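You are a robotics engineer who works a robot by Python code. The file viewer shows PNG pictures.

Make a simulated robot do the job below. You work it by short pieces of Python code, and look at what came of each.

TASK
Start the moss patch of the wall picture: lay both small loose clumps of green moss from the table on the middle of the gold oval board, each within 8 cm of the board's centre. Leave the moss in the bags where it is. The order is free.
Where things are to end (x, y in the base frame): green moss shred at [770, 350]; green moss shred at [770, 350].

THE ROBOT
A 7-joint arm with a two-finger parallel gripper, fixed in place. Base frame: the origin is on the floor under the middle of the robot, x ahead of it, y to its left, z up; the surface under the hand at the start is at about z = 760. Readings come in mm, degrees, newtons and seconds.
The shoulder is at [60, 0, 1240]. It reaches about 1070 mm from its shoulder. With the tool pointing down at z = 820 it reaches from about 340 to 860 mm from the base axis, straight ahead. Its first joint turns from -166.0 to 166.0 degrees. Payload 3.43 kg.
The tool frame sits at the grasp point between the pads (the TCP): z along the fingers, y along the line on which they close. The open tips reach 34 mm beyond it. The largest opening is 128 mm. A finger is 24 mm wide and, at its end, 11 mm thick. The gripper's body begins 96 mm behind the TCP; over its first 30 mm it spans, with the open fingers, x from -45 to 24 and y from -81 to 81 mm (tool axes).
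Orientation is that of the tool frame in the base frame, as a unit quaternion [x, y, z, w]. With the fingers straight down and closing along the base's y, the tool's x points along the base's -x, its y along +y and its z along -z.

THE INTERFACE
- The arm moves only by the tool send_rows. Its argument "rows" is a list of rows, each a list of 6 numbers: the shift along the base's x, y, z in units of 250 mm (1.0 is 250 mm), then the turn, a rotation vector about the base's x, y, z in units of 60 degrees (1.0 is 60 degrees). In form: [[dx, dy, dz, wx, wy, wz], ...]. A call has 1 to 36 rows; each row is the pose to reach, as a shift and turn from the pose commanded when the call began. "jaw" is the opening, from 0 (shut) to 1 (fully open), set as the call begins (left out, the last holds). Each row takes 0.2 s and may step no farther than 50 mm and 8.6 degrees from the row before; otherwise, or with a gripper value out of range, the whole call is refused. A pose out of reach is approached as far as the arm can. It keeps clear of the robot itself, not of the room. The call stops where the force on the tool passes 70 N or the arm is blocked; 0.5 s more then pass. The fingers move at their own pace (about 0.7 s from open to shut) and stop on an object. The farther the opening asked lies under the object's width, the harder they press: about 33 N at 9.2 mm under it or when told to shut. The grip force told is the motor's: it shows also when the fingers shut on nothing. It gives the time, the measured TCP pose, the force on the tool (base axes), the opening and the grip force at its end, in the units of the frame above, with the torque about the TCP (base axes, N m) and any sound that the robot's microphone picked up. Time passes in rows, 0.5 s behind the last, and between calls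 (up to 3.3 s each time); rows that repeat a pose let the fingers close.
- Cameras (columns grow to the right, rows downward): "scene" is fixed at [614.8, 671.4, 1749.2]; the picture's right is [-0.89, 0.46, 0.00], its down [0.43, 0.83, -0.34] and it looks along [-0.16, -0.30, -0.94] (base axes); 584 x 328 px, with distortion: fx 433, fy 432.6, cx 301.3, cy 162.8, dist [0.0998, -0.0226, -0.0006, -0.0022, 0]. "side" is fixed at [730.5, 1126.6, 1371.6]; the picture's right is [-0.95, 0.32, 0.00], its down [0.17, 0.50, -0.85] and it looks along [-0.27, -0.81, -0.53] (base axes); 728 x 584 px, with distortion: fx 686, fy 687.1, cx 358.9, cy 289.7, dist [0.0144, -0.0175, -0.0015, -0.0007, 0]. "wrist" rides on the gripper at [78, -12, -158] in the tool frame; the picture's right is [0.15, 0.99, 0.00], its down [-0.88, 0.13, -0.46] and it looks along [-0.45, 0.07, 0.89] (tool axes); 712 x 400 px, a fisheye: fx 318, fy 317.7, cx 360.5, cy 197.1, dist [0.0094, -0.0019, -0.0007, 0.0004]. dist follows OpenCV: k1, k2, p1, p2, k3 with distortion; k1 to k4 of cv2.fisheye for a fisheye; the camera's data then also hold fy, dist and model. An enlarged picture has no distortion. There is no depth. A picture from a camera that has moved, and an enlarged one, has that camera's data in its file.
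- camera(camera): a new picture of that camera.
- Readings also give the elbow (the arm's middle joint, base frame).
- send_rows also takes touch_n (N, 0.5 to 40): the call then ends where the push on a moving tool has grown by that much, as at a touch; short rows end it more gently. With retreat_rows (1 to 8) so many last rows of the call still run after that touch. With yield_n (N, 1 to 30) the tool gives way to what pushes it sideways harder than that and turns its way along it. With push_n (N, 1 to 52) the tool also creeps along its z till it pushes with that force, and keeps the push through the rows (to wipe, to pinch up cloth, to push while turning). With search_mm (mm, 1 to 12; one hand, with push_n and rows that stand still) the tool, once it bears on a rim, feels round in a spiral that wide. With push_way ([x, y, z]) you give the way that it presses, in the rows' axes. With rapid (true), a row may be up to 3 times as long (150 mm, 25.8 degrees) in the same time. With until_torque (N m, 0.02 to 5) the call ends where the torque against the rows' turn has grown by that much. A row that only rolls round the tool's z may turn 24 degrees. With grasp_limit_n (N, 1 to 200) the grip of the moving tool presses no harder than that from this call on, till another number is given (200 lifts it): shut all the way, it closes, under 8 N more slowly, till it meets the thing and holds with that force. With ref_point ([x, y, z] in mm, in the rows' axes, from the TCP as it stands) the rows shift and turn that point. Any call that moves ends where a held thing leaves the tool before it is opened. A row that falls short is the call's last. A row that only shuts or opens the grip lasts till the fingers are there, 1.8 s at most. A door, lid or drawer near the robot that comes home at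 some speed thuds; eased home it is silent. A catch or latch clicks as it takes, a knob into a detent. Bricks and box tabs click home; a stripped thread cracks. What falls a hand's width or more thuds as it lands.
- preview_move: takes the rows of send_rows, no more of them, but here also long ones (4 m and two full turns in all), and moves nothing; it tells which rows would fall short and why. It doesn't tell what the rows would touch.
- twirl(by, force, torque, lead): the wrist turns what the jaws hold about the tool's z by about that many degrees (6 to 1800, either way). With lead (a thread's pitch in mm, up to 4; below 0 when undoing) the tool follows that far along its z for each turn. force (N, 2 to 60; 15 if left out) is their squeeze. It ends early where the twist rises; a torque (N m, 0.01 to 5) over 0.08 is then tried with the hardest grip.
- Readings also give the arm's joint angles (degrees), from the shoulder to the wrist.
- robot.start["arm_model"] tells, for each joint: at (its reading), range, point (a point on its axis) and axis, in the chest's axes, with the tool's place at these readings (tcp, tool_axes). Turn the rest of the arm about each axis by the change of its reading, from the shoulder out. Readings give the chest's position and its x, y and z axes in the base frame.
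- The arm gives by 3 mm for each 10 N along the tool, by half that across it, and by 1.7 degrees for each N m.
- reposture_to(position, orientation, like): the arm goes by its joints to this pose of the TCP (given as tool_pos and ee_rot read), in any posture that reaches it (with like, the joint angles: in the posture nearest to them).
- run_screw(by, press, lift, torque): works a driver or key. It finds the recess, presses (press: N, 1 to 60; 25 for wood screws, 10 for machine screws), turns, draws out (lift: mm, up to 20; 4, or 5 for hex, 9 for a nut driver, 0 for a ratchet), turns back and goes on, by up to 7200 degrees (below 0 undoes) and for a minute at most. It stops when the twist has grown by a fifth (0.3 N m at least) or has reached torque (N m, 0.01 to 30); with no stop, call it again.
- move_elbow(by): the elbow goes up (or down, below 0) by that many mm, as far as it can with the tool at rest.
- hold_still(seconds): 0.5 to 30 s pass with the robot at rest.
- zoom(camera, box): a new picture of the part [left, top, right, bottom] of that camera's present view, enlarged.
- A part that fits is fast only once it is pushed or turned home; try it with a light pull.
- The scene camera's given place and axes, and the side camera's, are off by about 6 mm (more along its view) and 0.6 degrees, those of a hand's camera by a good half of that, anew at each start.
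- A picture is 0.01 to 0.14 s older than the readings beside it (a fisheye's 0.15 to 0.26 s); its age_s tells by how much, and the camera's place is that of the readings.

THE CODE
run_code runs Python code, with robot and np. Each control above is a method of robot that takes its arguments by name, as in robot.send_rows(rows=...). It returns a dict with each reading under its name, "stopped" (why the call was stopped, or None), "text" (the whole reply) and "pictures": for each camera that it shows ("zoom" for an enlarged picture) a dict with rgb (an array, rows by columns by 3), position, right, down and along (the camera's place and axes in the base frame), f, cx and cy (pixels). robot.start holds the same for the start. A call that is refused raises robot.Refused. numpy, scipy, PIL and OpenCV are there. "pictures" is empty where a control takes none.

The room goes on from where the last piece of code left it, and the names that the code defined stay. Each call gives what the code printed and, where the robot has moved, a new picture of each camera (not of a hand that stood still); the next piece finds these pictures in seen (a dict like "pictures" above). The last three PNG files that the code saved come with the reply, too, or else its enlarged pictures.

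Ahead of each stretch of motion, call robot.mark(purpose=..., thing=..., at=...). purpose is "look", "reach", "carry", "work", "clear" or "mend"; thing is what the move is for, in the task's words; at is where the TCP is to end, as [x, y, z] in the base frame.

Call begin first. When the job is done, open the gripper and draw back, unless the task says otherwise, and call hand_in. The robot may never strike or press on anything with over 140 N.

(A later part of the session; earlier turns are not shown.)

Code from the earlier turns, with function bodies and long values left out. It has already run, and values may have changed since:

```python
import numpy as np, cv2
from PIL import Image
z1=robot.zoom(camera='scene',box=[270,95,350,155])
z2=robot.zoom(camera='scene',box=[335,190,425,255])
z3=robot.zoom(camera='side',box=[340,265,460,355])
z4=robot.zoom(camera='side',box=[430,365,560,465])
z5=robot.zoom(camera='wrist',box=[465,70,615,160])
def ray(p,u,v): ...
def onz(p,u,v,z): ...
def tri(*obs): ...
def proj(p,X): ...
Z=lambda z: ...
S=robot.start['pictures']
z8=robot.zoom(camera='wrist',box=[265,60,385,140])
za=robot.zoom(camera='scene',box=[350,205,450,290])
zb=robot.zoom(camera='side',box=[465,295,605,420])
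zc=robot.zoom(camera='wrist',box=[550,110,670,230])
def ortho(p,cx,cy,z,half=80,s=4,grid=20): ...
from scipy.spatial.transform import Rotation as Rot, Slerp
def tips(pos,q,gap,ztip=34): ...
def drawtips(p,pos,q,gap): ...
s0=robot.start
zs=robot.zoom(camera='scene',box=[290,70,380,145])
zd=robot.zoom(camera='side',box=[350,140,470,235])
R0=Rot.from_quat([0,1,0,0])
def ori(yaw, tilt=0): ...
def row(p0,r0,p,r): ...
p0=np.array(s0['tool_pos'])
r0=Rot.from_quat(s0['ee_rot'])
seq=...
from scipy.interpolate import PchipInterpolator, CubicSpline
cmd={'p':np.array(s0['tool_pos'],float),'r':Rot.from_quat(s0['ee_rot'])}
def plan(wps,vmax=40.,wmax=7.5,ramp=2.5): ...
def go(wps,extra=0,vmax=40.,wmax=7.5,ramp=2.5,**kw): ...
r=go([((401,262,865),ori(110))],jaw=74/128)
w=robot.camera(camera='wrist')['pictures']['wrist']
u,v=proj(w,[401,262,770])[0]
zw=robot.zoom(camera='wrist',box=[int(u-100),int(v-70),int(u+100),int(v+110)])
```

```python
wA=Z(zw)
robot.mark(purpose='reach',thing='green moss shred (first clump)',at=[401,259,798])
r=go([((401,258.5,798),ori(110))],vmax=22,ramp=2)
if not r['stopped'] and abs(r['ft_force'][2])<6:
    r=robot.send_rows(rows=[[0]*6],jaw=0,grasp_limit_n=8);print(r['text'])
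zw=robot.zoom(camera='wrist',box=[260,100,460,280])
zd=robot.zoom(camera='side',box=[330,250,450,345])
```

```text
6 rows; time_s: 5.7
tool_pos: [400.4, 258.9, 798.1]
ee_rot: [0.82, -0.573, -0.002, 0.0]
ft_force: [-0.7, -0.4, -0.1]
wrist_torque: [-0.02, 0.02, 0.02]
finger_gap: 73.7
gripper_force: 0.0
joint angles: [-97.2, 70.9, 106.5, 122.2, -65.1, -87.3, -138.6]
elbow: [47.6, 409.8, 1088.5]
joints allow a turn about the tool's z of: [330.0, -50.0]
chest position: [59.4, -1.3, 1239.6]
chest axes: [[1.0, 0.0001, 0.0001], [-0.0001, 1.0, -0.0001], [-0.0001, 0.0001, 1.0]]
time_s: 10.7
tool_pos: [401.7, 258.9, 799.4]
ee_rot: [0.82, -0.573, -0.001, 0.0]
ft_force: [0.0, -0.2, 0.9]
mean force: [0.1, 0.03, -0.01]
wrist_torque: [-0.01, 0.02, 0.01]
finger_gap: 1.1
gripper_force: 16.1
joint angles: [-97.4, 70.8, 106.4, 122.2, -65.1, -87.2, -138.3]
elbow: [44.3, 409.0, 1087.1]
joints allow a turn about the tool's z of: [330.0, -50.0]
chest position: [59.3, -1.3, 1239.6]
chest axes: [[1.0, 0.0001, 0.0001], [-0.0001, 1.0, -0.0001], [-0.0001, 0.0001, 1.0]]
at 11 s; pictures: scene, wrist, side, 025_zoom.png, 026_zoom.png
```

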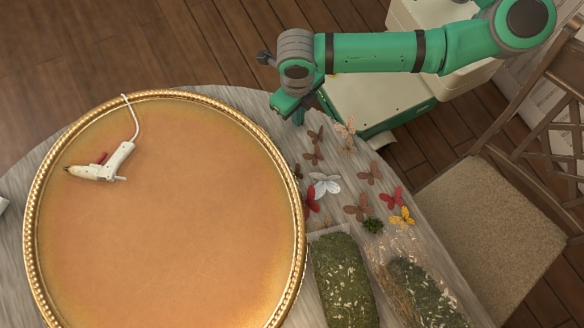

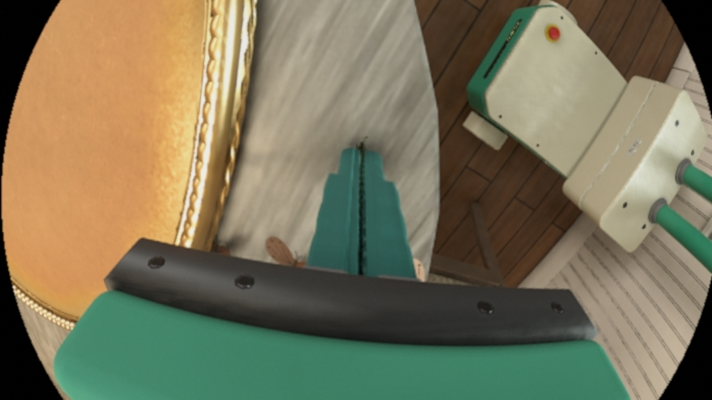

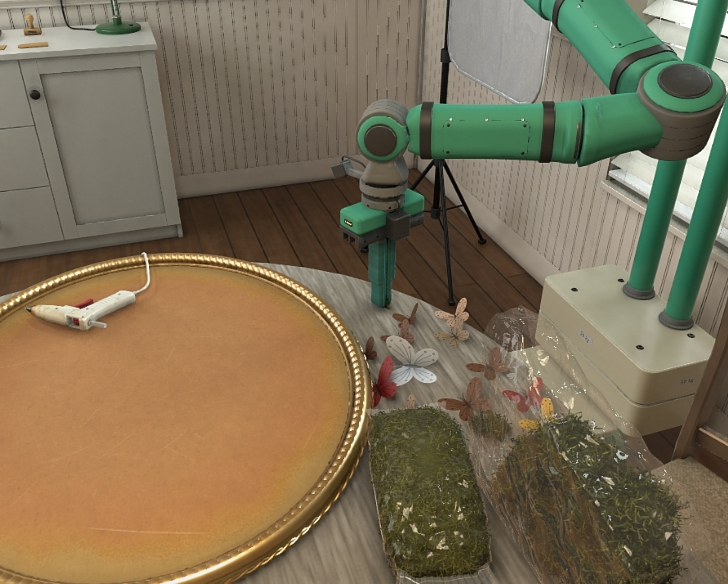

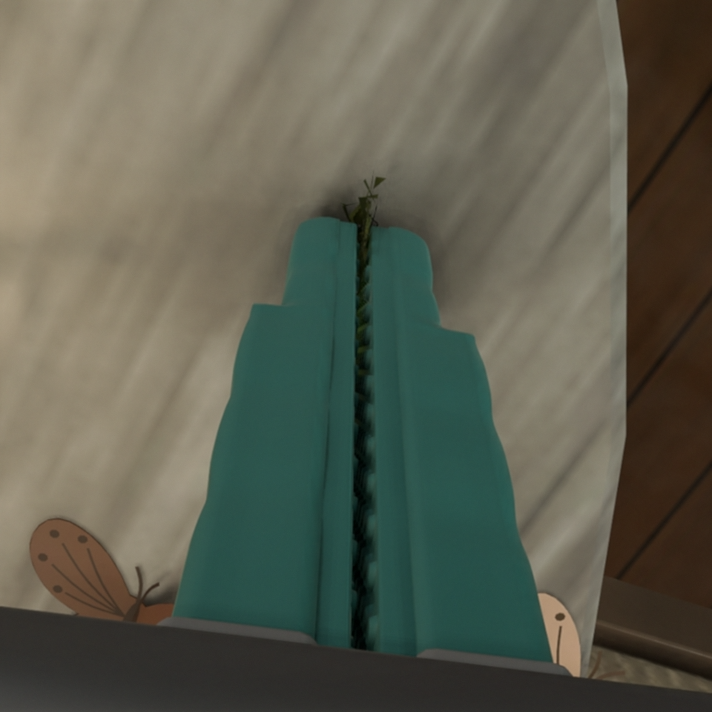

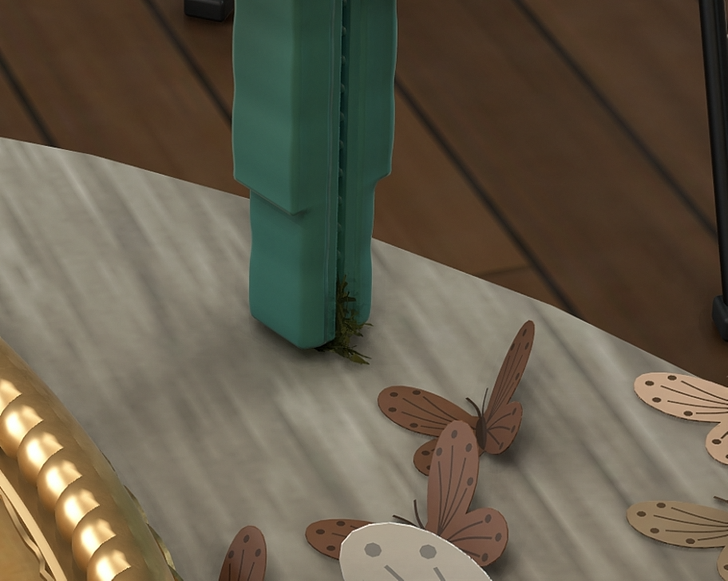

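```python
def orth0(p,cx,cy,z,half,s):
    n=int(2*half*s);jj,ii=np.meshgrid(np.arange(n),np.arange(n))
    X=np.stack([cx-half+jj/s, cy+half-ii/s, np.full(ii.shape,z,float)],-1).reshape(-1,3)
    uv=proj(p,X).reshape(n,n,2).astype(np.float32)
    g=cv2.remap(p['rgb'].astype(np.float32).mean(2),uv[...,0],uv[...,1],cv2.INTER_LINEAR)
    return cv2.GaussianBlur(g,(0,0),1.0*s)-cv2.GaussianBlur(g,(0,0),6*s)
def zoomat(cam,c,half,z=770):
    uv=proj(S[cam],[[c[0]+a*half,c[1]+b*half,z] for a in(-1,1) for b in(-1,1)])
    H,W=S[cam]['rgb'].shape[:2]
    b=[max(0,int(uv[:,0].min())),max(0,int(uv[:,1].min())),min(W,int(uv[:,0].max())),min(H,int(uv[:,1].max()))]
    return Z(robot.zoom(camera=cam,box=b))
def shift(c,half,z):
    a=zoomat('scene',c,half+15);b=zoomat('side',c,half+15)
    A=orth0(a,c[0],c[1],z,half,2);B=orth0(b,c[0],c[1],z,half,2)
    m=40;res=cv2.matchTemplate(B,A[m:-m,m:-m],cv2.TM_CCOEFF_NORMED);_,mx,_,loc=cv2.minMaxLoc(res)
    print(c,z,'ncc',round(mx,2),'side-scene dx,dy',(loc[0]-m)/2,-(loc[1]-m)/2)
    return A,B
A,B=shift((760,350),90,770)
shift((620,350),70,770);shift((700,200),70,770)
print('body pts: scene/side at z=763')
for a,b in (((Z(z1),336,226),(Z(z3),421,357)),((Z(z2),196,99),(Z(z4),212,232)),((Z(z2),106,90),(Z(z4),43,214))):
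    print((onz(*b,763)-onz(*a,763)).round(1))
Image.fromarray(np.clip(np.hstack([A,B])*25+128,0,255).astype(np.uint8)).save('oa.png')
```

```text
(760, 350) 770 ncc 0.94 side-scene dx,dy -6.0 2.5
(620, 350) 770 ncc 0.95 side-scene dx,dy -5.5 1.0
(700, 200) 770 ncc 0.94 side-scene dx,dy -5.0 2.0
body pts: scene/side at z=763
[-3.7  1.9  0. ]
[-4.1 -2.1  0. ]
[-3.6  2.5  0. ]
at 11 s; pictures: oa.png
```

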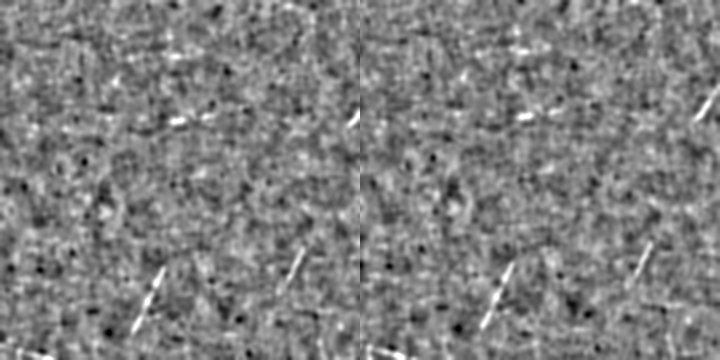

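```python
robot.mark(purpose='carry',thing='green moss shred (first clump)',at=[768,326,809])
r=go([((403,259,835),ori(110)),((440,265,875),ori(110)),((600,295,885),ori(108)),((745,322,865),ori(105)),((767,326,835),ori(105)),((768,326,809),ori(105))],vmax=38,ramp=3)
zw=robot.zoom(camera='wrist',box=[260,100,460,280])
u,v=proj(S['side'],[768,326,785])[0]
zd=robot.zoom(camera='side',box=[int(u-60),int(v-50),int(u+60),int(v+45)])
zo=robot.zoom(camera='side',box=[330,250,450,345])
```

```text
16 rows; time_s: 14.3
tool_pos: [769.1, 325.0, 810.3]
ee_rot: [0.792, -0.61, -0.001, 0.002]
ft_force: [-0.4, 0.0, 0.0]
wrist_torque: [0.01, 0.02, 0.01]
finger_gap: 0.8
gripper_force: 16.2
joint angles: [-43.3, 75.4, 86.9, 38.6, -78.4, -80.8, -100.7]
elbow: [395.0, 258.3, 1131.1]
joints allow a turn about the tool's z of: [270.0, -70.0]
chest position: [59.4, -1.3, 1239.5]
chest axes: [[1.0, 0.0001, 0.0001], [-0.0001, 1.0, -0.0001], [-0.0001, 0.0001, 1.0]]
at 14 s; pictures: scene, wrist, side, 035_zoom.png, 036_zoom.png, 037_zoom.png
```

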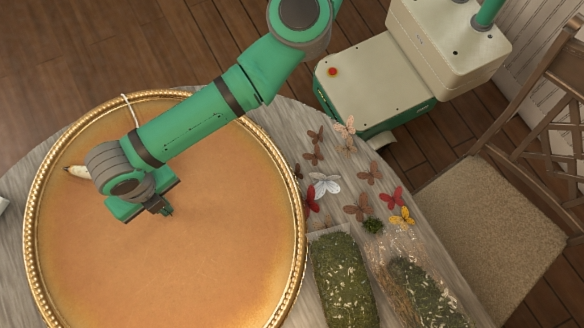

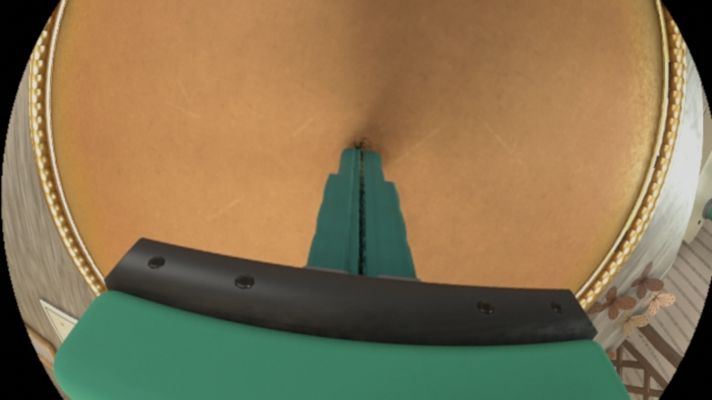

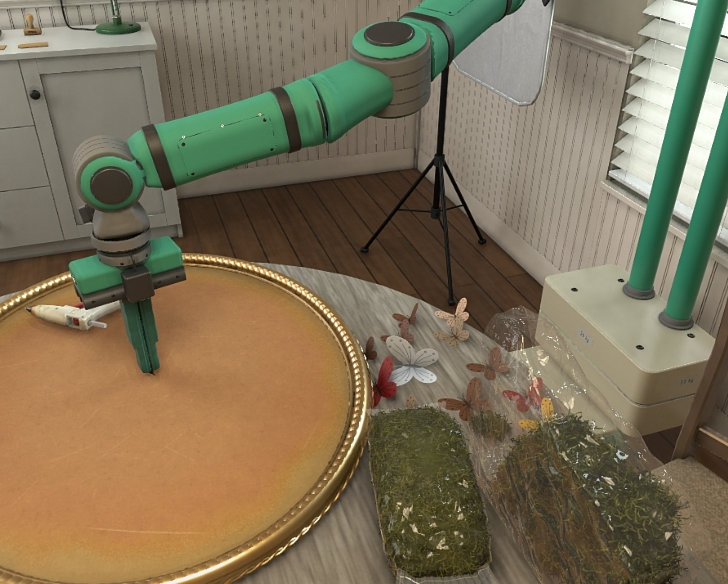

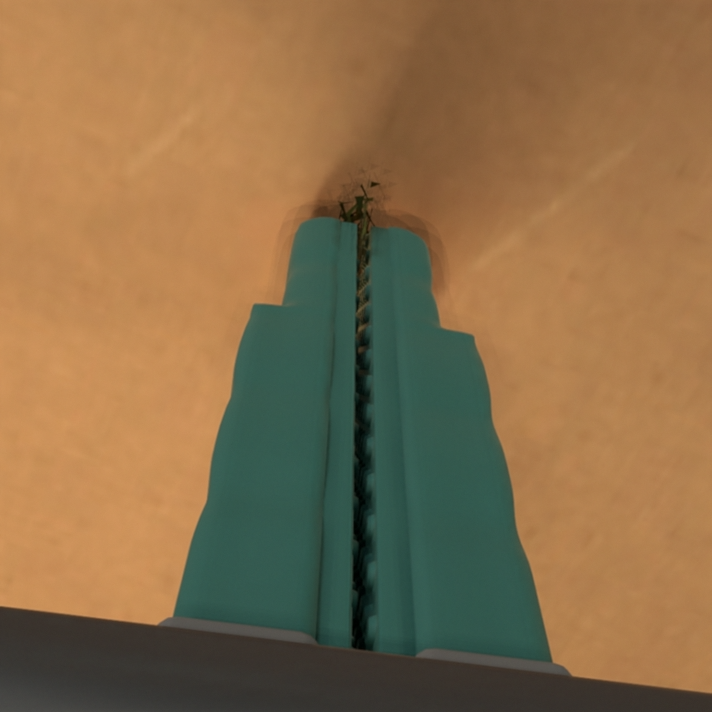

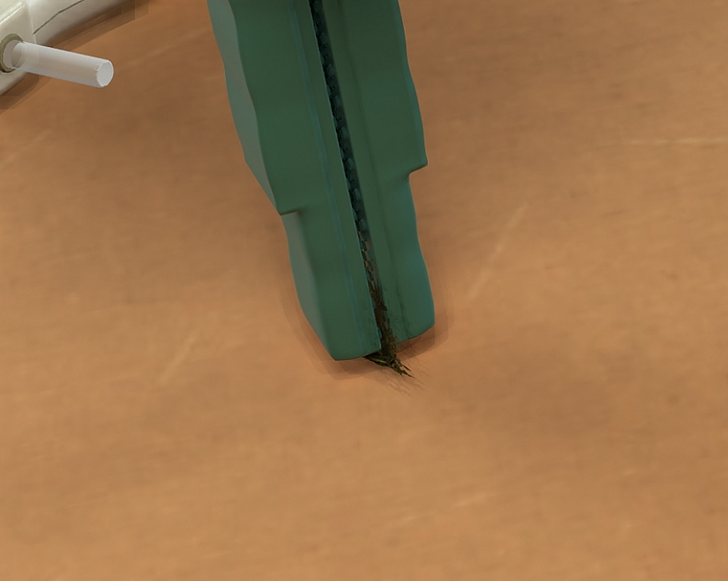

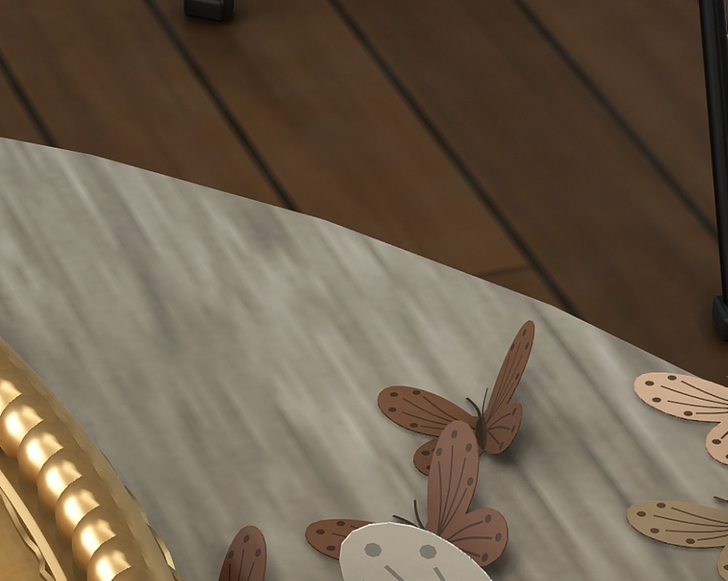

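```python
robot.mark(purpose='clear',thing='green moss shred (first clump)',at=[768,326,809])
r=robot.send_rows(rows=[[0]*6],jaw=64/128);print(r['text'])
zw=robot.zoom(camera='wrist',box=[260,100,460,280])
zd=robot.zoom(camera='side',box=[int(u-60),int(v-50),int(u+60),int(v+45)])
```

```text
time_s: 15.0
tool_pos: [769.0, 325.4, 810.2]
ee_rot: [0.792, -0.61, -0.001, 0.001]
ft_force: [0.2, 0.3, 0.3]
mean force: [-0.17, -0.02, 0.46]
wrist_torque: [-0.03, -0.04, 0.01]
finger_gap: 63.6
gripper_force: 0.1
joint angles: [-43.3, 75.3, 86.9, 38.6, -78.4, -80.7, -100.7]
elbow: [395.0, 258.3, 1131.1]
joints allow a turn about the tool's z of: [270.0, -70.0]
chest position: [59.4, -1.3, 1239.5]
chest axes: [[1.0, 0.0001, 0.0], [-0.0001, 1.0, -0.0001], [0.0, 0.0001, 1.0]]
at 15 s; pictures: scene, wrist, side, 040_zoom.png, 041_zoom.png
```

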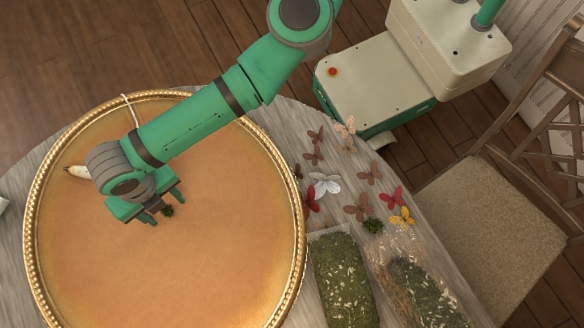

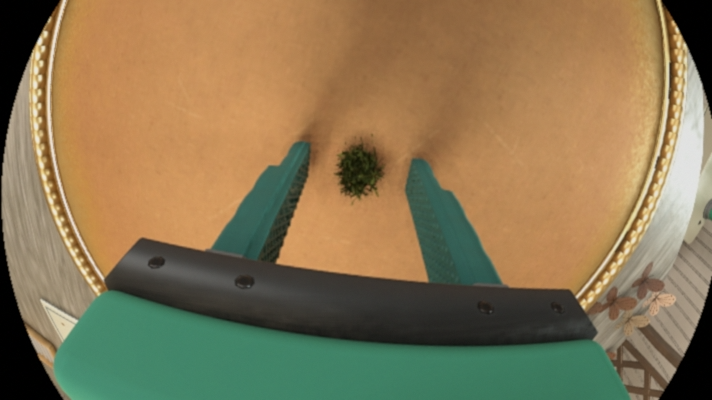

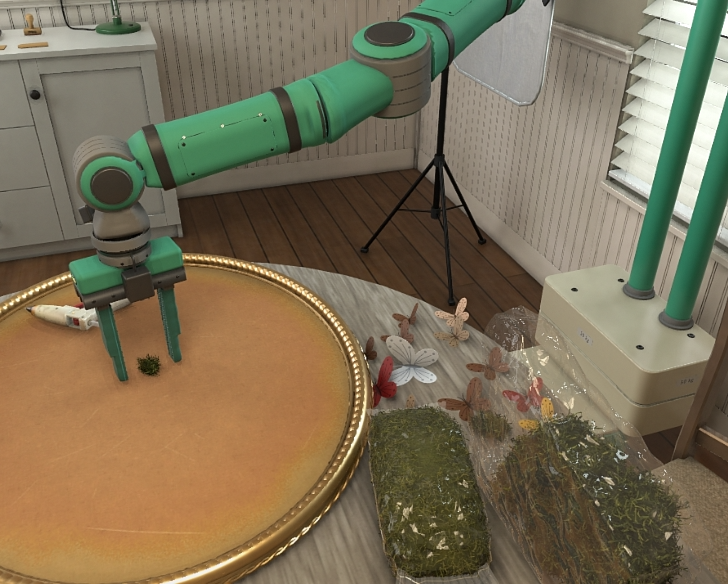

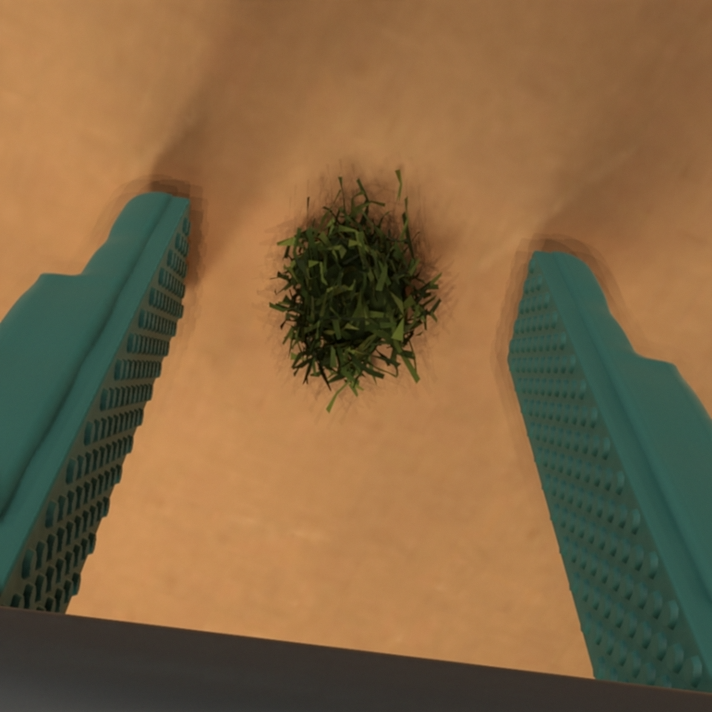

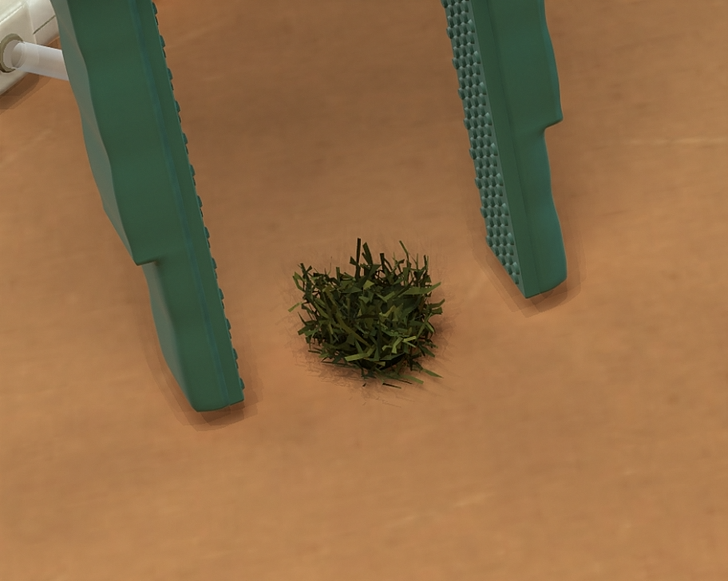

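```python
RB=ori(95,25);tz=RB.as_matrix()[:,2]
tipB=np.array([373,577,768.5]);gB=tipB-34*tz;preB=gB-70*tz
print(gB,preB)
wps=[((766,327,850),ori(105)),((725,348,892),ori(104,3)),((540,440,915),ori(99,16)),((410,505,900),ori(95,25)),(preB,RB)]
print(robot.preview_move(rows=plan(wps,40,7.5,3)+[row(cmd['p'],cmd['r'],gB,RB)])['text'])
robot.mark(purpose='reach',thing='green moss shred (second clump)',at=[float(x) for x in gB.round(0)])
r=go(wps,vmax=40,ramp=3,jaw=54/128)
w=robot.camera(camera='wrist')['pictures']['wrist']
u,v=proj(w,[373,574,770])[0];print(u,v)
zw=robot.zoom(camera='wrist',box=[int(u-100),int(v-90),int(u+100),int(v+110)])
Image.fromarray(drawtips(Z(zw),r['tool_pos'],r['ee_rot'],r['finger_gap'])).save('t3.png')
im=ortho(Z(zw),370,565,770,70)
for P in tips(gB,RB.as_quat(),54):
    pts=np.stack([(P[:,0]-300)*4,(635-P[:,1])*4],1);cv2.polylines(im,[pts.round().astype(np.int32)],True,(255,0,255),1)
Image.fromarray(im).save('ob.png')
```

```text
[374.25234269 562.68565756 799.31446476] [376.83069528 533.21495255 862.75600985]
every row is in reach
16 rows; time_s: 18.9
tool_pos: [375.9, 534.4, 862.6]
ee_rot: [0.719, -0.66, -0.161, -0.147]
ft_force: [-0.2, -0.4, -1.1]
wrist_torque: [0.04, 0.0, 0.01]
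finger_gap: 54.1
gripper_force: 0.1
joint angles: [-101.3, 85.5, 106.7, 106.3, -55.9, -81.8, -106.7]
elbow: [12.2, 429.2, 1196.0]
joints allow a turn about the tool's z of: [290.0, -130.0]
chest position: [59.4, -1.3, 1239.6]
chest axes: [[1.0, 0.0001, 0.0001], [-0.0001, 1.0, -0.0001], [-0.0001, 0.0001, 1.0]]
360.3613489151124 137.45259261127296
at 19 s; pictures: scene, wrist, side, t3.png, ob.png
```

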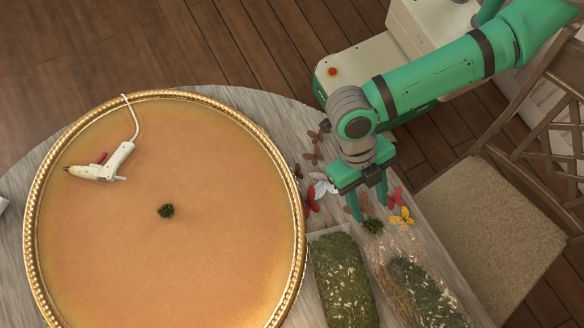

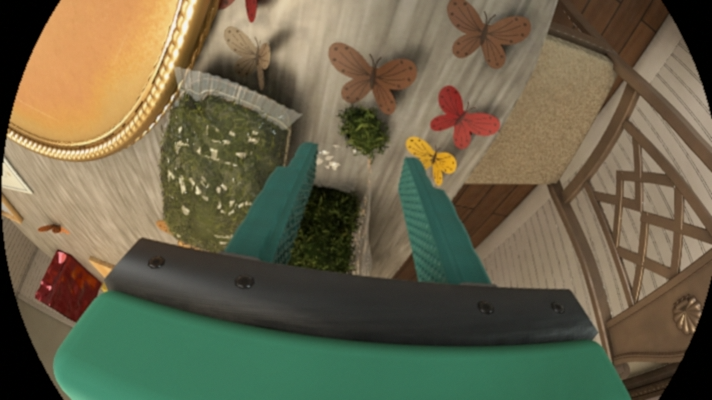

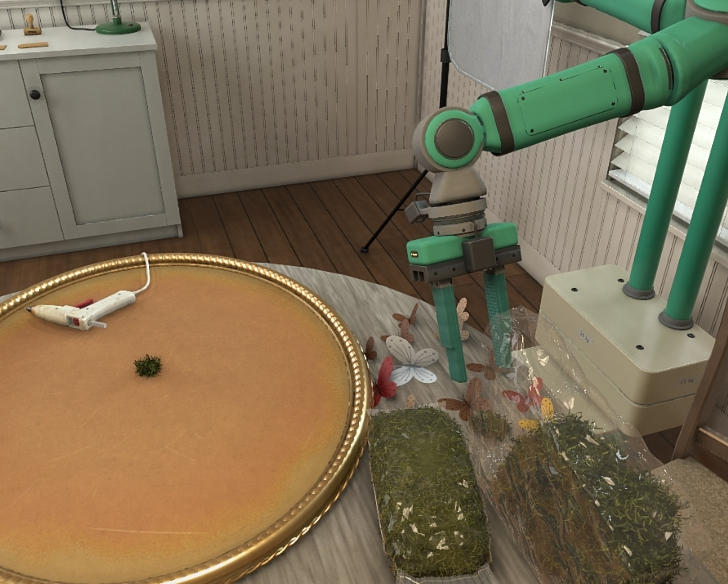

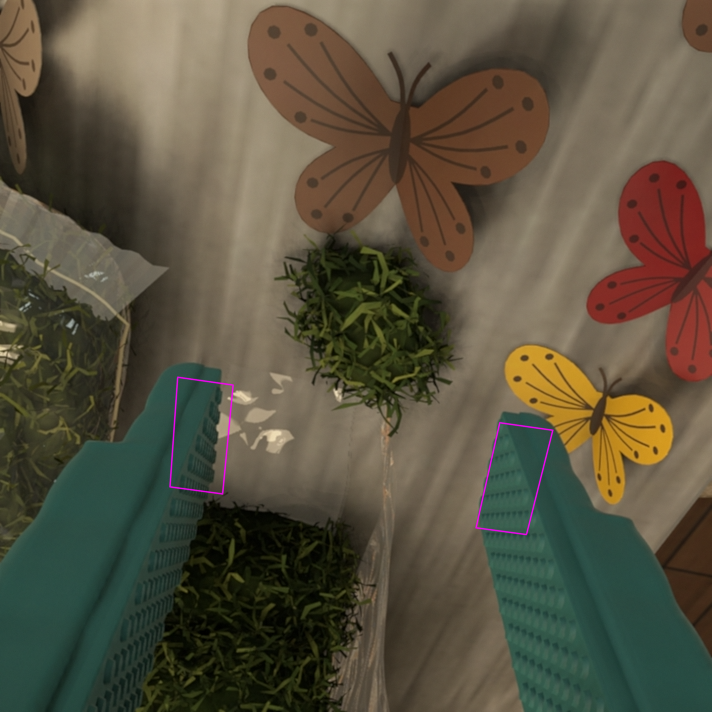

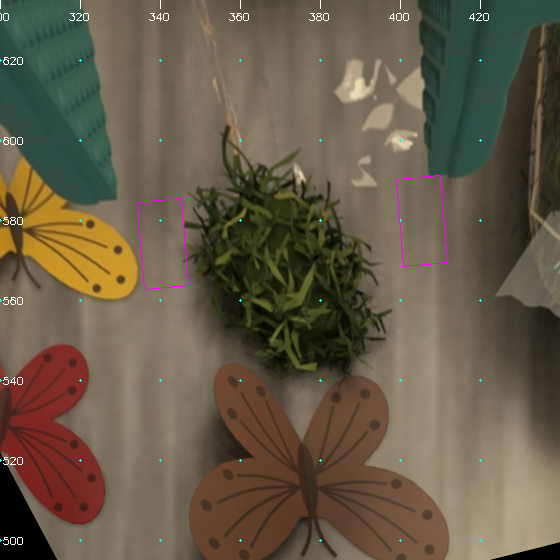

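```python
wB=Z(zw)
print('raised hind wing',tri((wB,455,270),(Z(z4),340,225),(Z(z2),260,108)))
print('flat hind wing',tri((wB,322,233),(Z(z4),197,326),(Z(z2),190,163)))
print('yellow tip',tri((wB,510,350),(Z(z4),497,330),(Z(z2),337,147)), onz(wB,505,365,764))
print('bag lip',onz(wB,292,392,761),onz(wB,342,402,761),onz(wB,388,425,761))
u,v=proj(S['side'],[768,326,785])[0]
zd=robot.zoom(camera='side',box=[int(u-60),int(v-50),int(u+60),int(v+45)])
ze=robot.zoom(camera='scene',box=[330,160,440,260])
zf=robot.zoom(camera='side',box=[390,200,600,460])
```

```text
raised hind wing (array([357. , 539. , 776.8]), [0.5, 2.3, 2.1])
flat hind wing (array([392.7, 545.2, 762.6]), [4.5, 0.1, 4.4])
yellow tip (array([331.9, 569.5, 763.8]), [0.7, 2.5, 1.9]) [332.04480679 574.05365737 764.        ]
bag lip [386.38862218 602.98576097 761.        ] [371.60549872 602.90461395 761.        ] [356.44045658 608.38620547 761.        ]
at 19 s; pictures: 048_zoom.png, 049_zoom.png, 050_zoom.png
```

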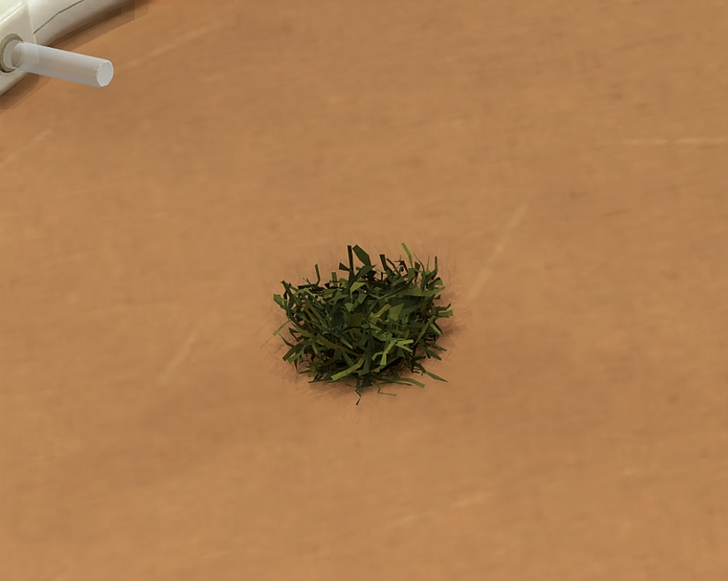

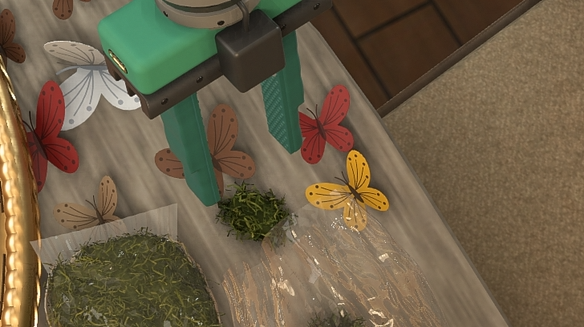

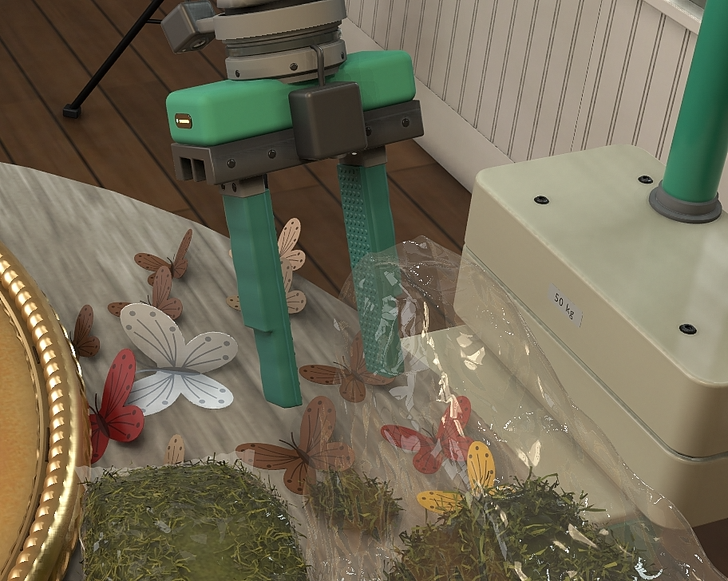

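```python
tipB=np.array([374,574.5,768.5]);gB=tipB-34*tz
robot.mark(purpose='reach',thing='green moss shred (second clump)',at=[float(x) for x in gB.round(0)])
r=go([(gB,RB)],vmax=18,ramp=2,jaw=49/128)
wpre=Z(robot.zoom(camera='wrist',box=[260,80,460,270]))
if not r['stopped'] and np.linalg.norm(r['ft_force'])<4:
    r=robot.send_rows(rows=[[0]*6],jaw=0,grasp_limit_n=8);print(r['text'])
zw=robot.zoom(camera='wrist',box=[260,80,460,270])
ze=robot.zoom(camera='scene',box=[335,180,435,260])
```

```text
6 rows; time_s: 20.7
tool_pos: [374.7, 559.0, 799.8]
ee_rot: [0.719, -0.66, -0.161, -0.144]
ft_force: [-0.1, -0.3, 0.4]
wrist_torque: [0.02, 0.0, -0.02]
finger_gap: 54.1
gripper_force: 0.2
joint angles: [-100.1, 81.1, 110.6, 98.4, -52.0, -76.3, -104.1]
elbow: [21.1, 427.8, 1160.3]
joints allow a turn about the tool's z of: [290.0, -130.0]
chest position: [59.4, -1.3, 1239.5]
chest axes: [[1.0, 0.0001, 0.0001], [-0.0001, 1.0, -0.0001], [-0.0001, 0.0001, 1.0]]
time_s: 24.4
tool_pos: [375.1, 559.4, 800.1]
ee_rot: [0.719, -0.66, -0.161, -0.145]
ft_force: [0.4, -0.3, -0.3]
mean force: [-0.01, -0.04, -0.02]
wrist_torque: [0.01, -0.01, 0.01]
finger_gap: 0.7
gripper_force: 33.2
joint angles: [-100.2, 81.0, 110.4, 98.3, -52.0, -76.3, -103.9]
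elbow: [21.1, 427.8, 1160.3]
joints allow a turn about the tool's z of: [290.0, -130.0]
chest position: [59.4, -1.3, 1239.6]
chest axes: [[1.0, -0.0002, 0.0001], [0.0002, 1.0, -0.0001], [-0.0001, 0.0001, 1.0]]
at 24 s; pictures: scene, wrist, side, 052_zoom.png, 054_zoom.png, 055_zoom.png
```

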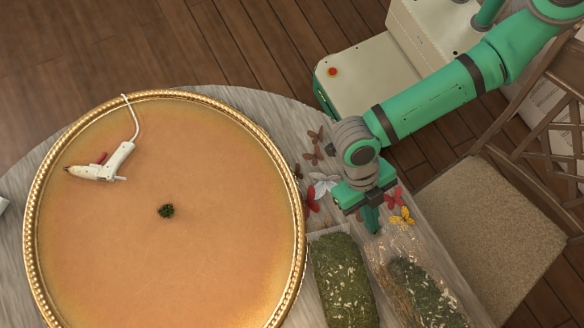

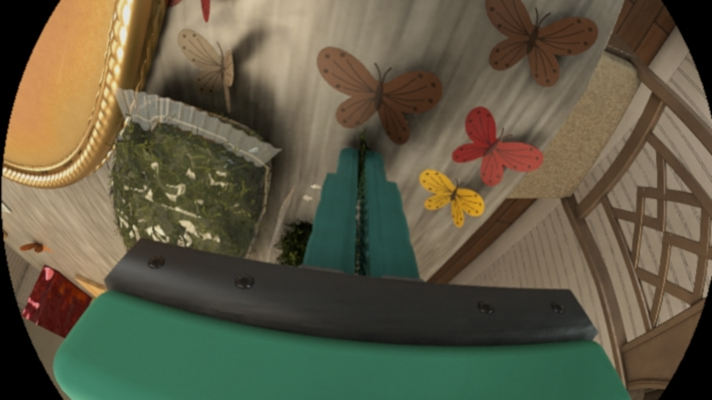

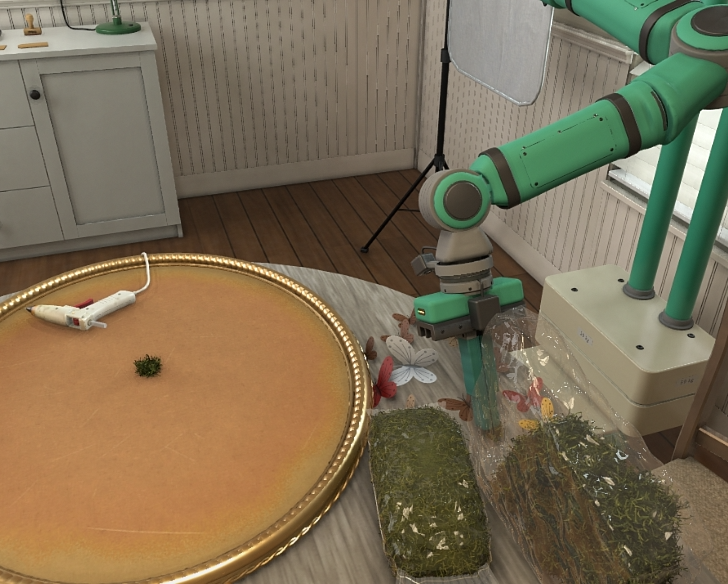

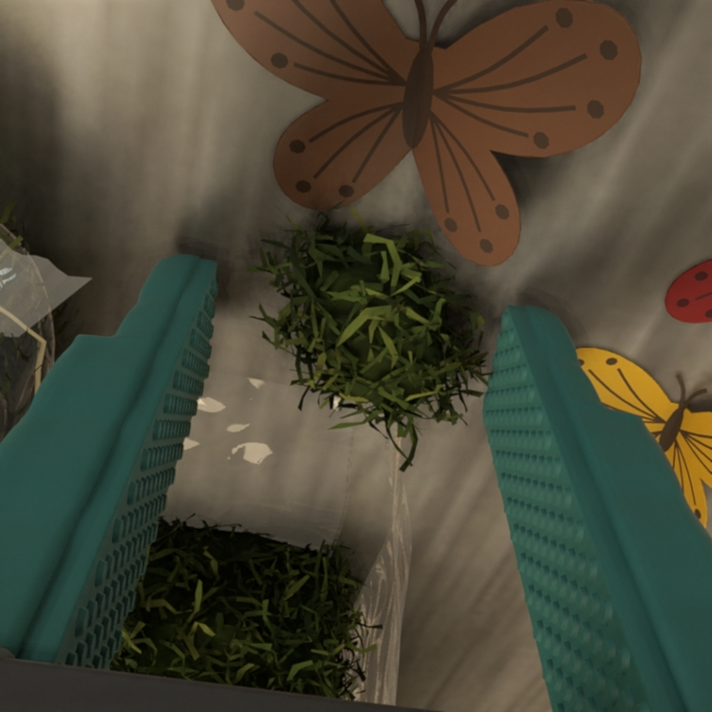

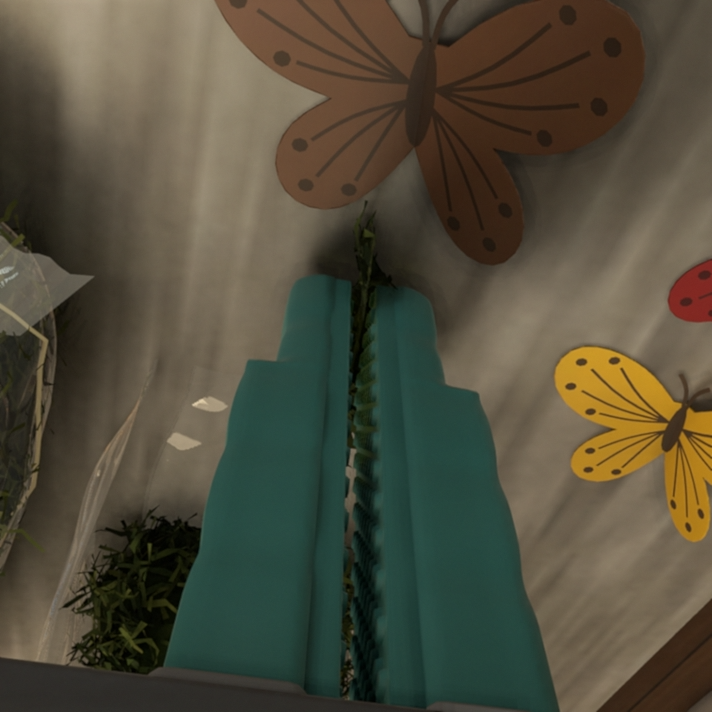

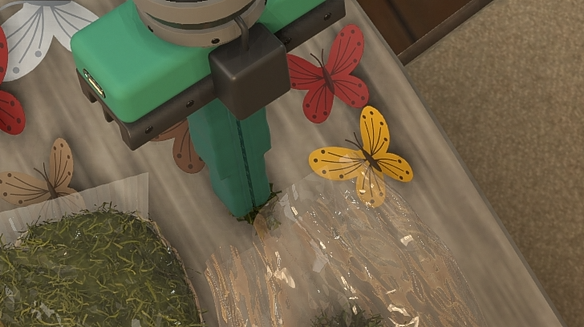

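```python
pB=np.array([770,379,777.5])-34*tz
wps=[(gB+[1,-8,35],RB),((392,520,885),RB),((530,450,905),RB),((725,378,870),RB),(pB+[-2,0,28],RB),(pB,RB)]
print(robot.preview_move(rows=plan(wps,38,7.5,3))['text'])
robot.mark(purpose='carry',thing='green moss shred (second clump)',at=[float(x) for x in pB.round(0)])
r=go(wps,vmax=38,ramp=3)
zw=robot.zoom(camera='wrist',box=[260,60,460,250])
u,v=proj(S['side'],[768,355,785])[0]
zd=robot.zoom(camera='side',box=[int(u-60),int(v-50),int(u+60),int(v+45)])
ze=robot.zoom(camera='scene',box=[335,190,425,255])
```

```text
every row is in reach
18 rows; time_s: 28.5
tool_pos: [771.7, 365.4, 808.9]
ee_rot: [0.719, -0.66, -0.161, -0.145]
ft_force: [0.4, -0.3, 0.6]
wrist_torque: [0.03, 0.02, 0.0]
finger_gap: 0.6
gripper_force: 33.1
joint angles: [-40.4, 76.9, 97.5, 42.8, -61.4, -80.6, -103.9]
elbow: [408.3, 244.0, 1134.4]
joints allow a turn about the tool's z of: [280.0, -70.0]
chest position: [59.4, -1.4, 1239.5]
chest axes: [[1.0, 0.0, 0.0], [0.0, 1.0, -0.0001], [0.0, 0.0001, 1.0]]
at 28 s; pictures: scene, wrist, side, 059_zoom.png, 060_zoom.png, 061_zoom.png
```

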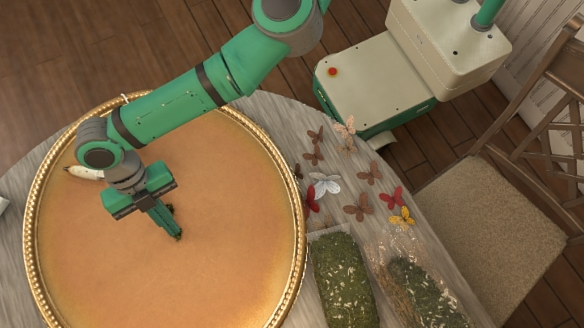

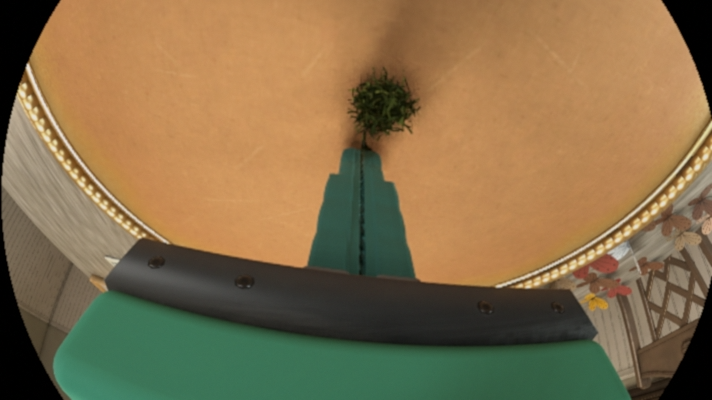

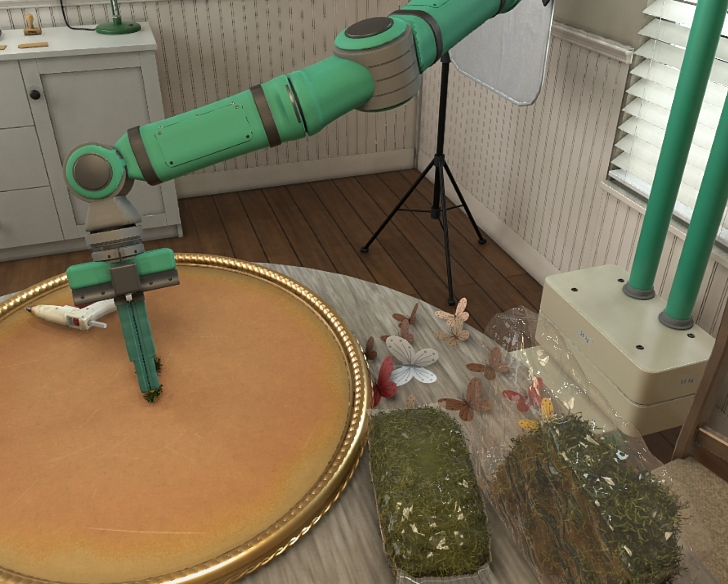

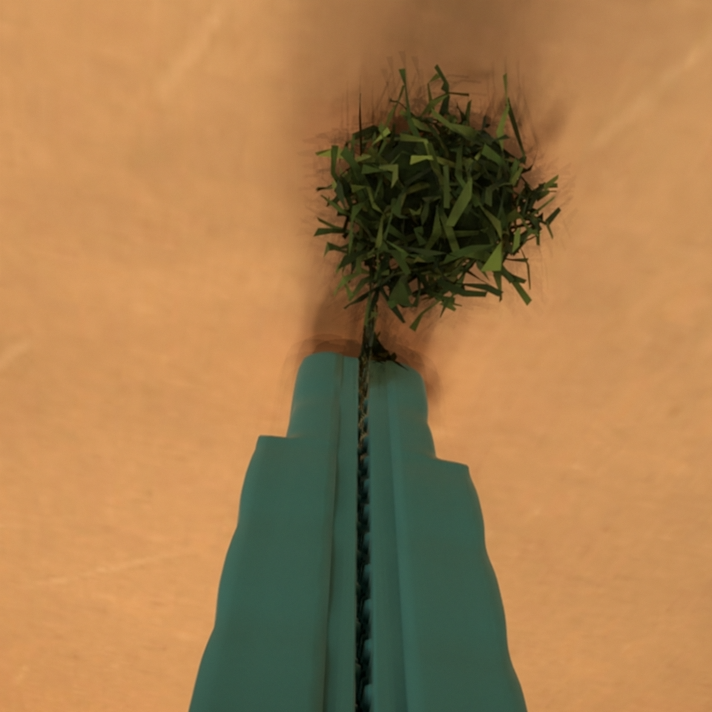

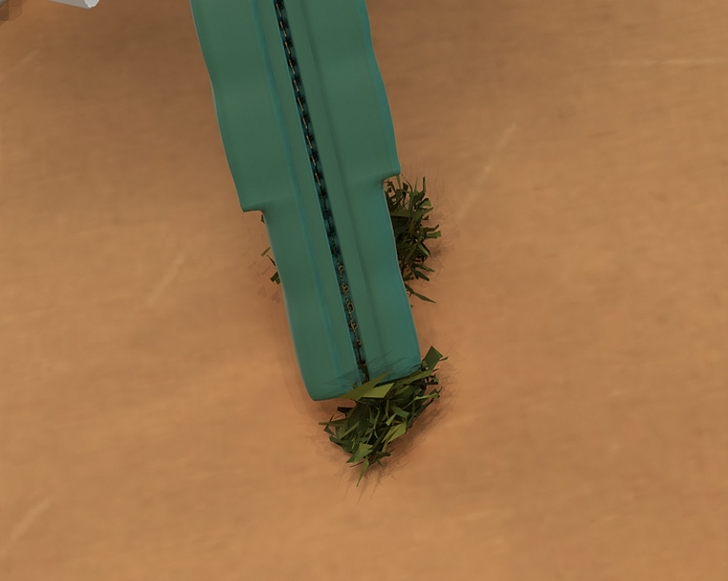

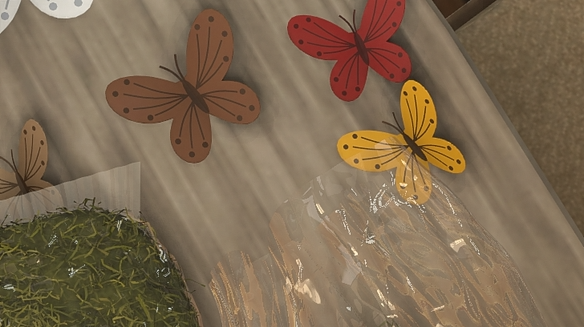

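```python
endp=pB+np.array([-25,-25,130])
robot.mark(purpose='clear',thing='green moss shred (second clump)',at=[float(x) for x in endp.round(0)])
r=robot.send_rows(rows=[[0]*6],jaw=72/128);print(r['text'])
wopen=Z(robot.zoom(camera='wrist',box=[260,60,460,250]))
if r['finger_gap']>65:
    r=go([(pB+[0,-6,45],RB),(endp,RB)],vmax=35,ramp=2,jaw=1.0)
u,v=proj(S['side'],[768,355,785])[0]
zd=robot.zoom(camera='side',box=[int(u-60),int(v-50),int(u+60),int(v+45)])
u,v=proj(S['scene'],[768,355,780])[0]
ze=robot.zoom(camera='scene',box=[int(u-50),int(v-40),int(u+50),int(v+40)])
```

```text
time_s: 29.2
tool_pos: [772.6, 365.6, 807.8]
ee_rot: [0.719, -0.66, -0.16, -0.145]
ft_force: [0.0, 0.2, -0.5]
mean force: [0.22, -0.19, 0.23]
wrist_torque: [0.02, 0.01, 0.03]
finger_gap: 72.0
gripper_force: 0.1
joint angles: [-40.4, 76.8, 97.4, 42.7, -61.3, -80.5, -103.8]
elbow: [409.1, 242.2, 1135.0]
joints allow a turn about the tool's z of: [280.0, -70.0]
chest position: [59.4, -1.4, 1239.5]
chest axes: [[1.0, 0.0, 0.0], [0.0, 1.0, -0.0001], [0.0, 0.0001, 1.0]]
6 rows; time_s: 30.8
tool_pos: [746.6, 340.4, 939.1]
ee_rot: [0.72, -0.658, -0.161, -0.148]
ft_force: [0.2, 0.6, 0.3]
wrist_torque: [-0.03, -0.01, 0.02]
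finger_gap: 127.7
gripper_force: 0.0
joint angles: [-48.9, 86.3, 95.0, 64.6, -65.3, -93.0, -111.7]
elbow: [375.8, 300.1, 1205.7]
joints allow a turn about the tool's z of: [280.0, -110.0]
chest position: [59.4, -1.4, 1239.5]
chest axes: [[1.0, 0.0, 0.0001], [0.0, 1.0, -0.0001], [-0.0001, 0.0001, 1.0]]
at 31 s; pictures: scene, wrist, side, 064_zoom.png, 066_zoom.png, 067_zoom.png
```

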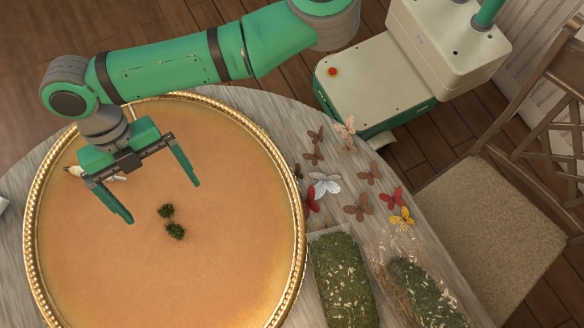

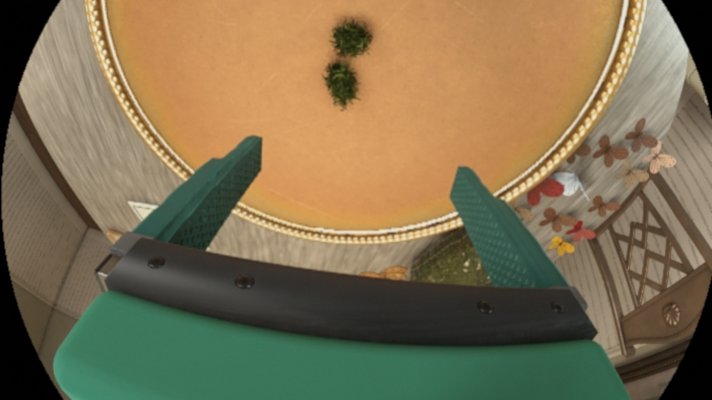

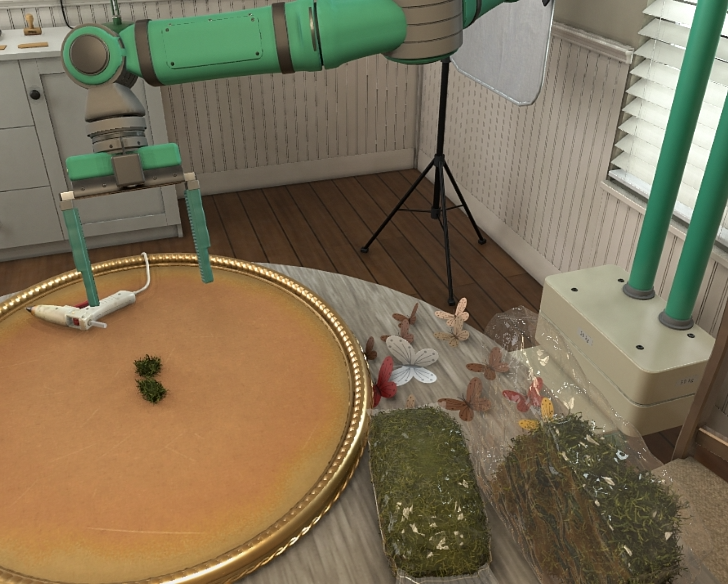

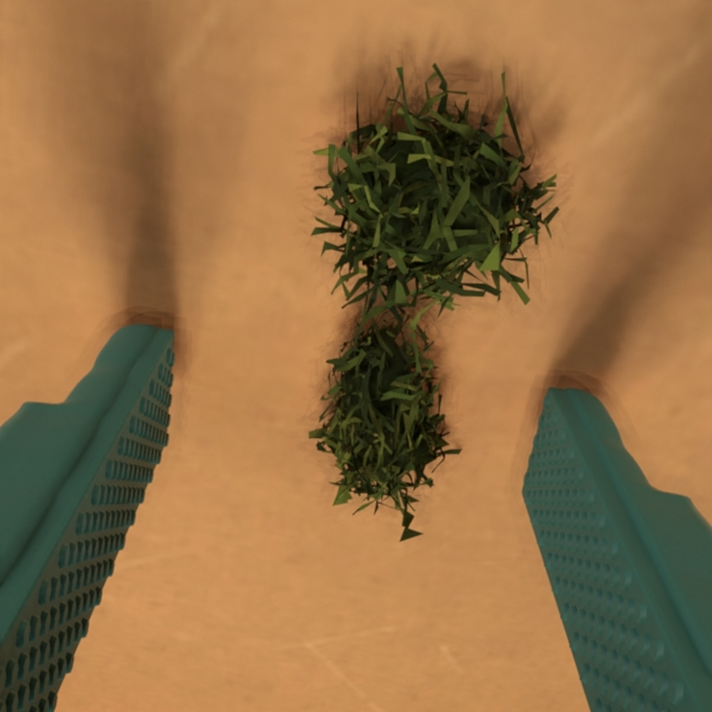

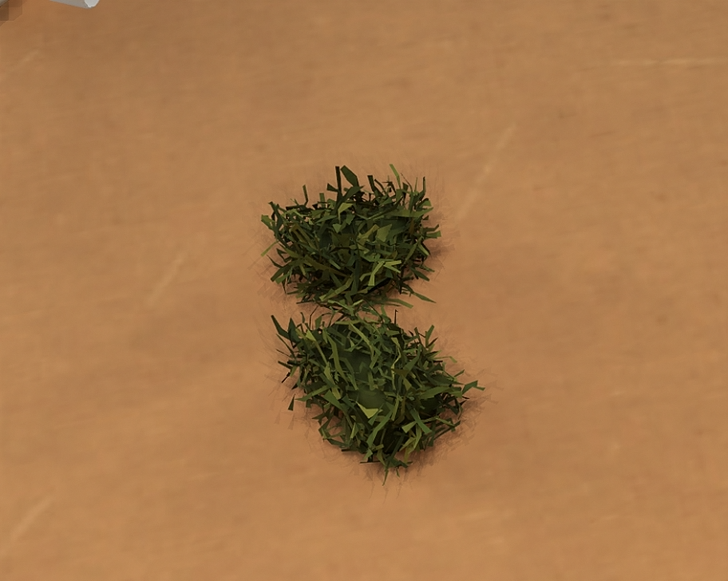

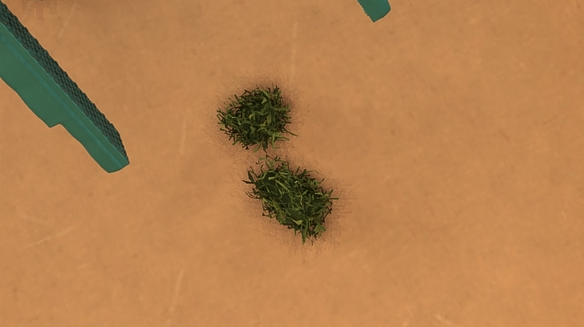

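```python
for n,a,b,c in (('A',(256,117),(352,238),(351,38)),('B',(291,198),(375,385),(341,83))):
    X,e=tri((Z(ze),*a),(Z(zd),*b),(seen['wrist'],*c));print(n,X,e,'from centre',np.hypot(X[0]-770,X[1]-350).round(0))
a=S['side']['rgb'][250:584];b=seen['side']['rgb'][250:584]
d=np.abs(cv2.GaussianBlur(a.astype(np.float32),(0,0),1)-cv2.GaussianBlur(b.astype(np.float32),(0,0),1))
Image.fromarray(np.vstack([a,b,np.clip(d*4,0,255).astype(np.uint8)])).save('cmp.png')
```

```text
A [770.7 322.  781.5] [4.3, 2.0, 2.8] from centre 28.0
B [770.3 372.8 779.2] [5.0, 2.6, 2.8] from centre 23.0
at 31 s; pictures: cmp.png
```

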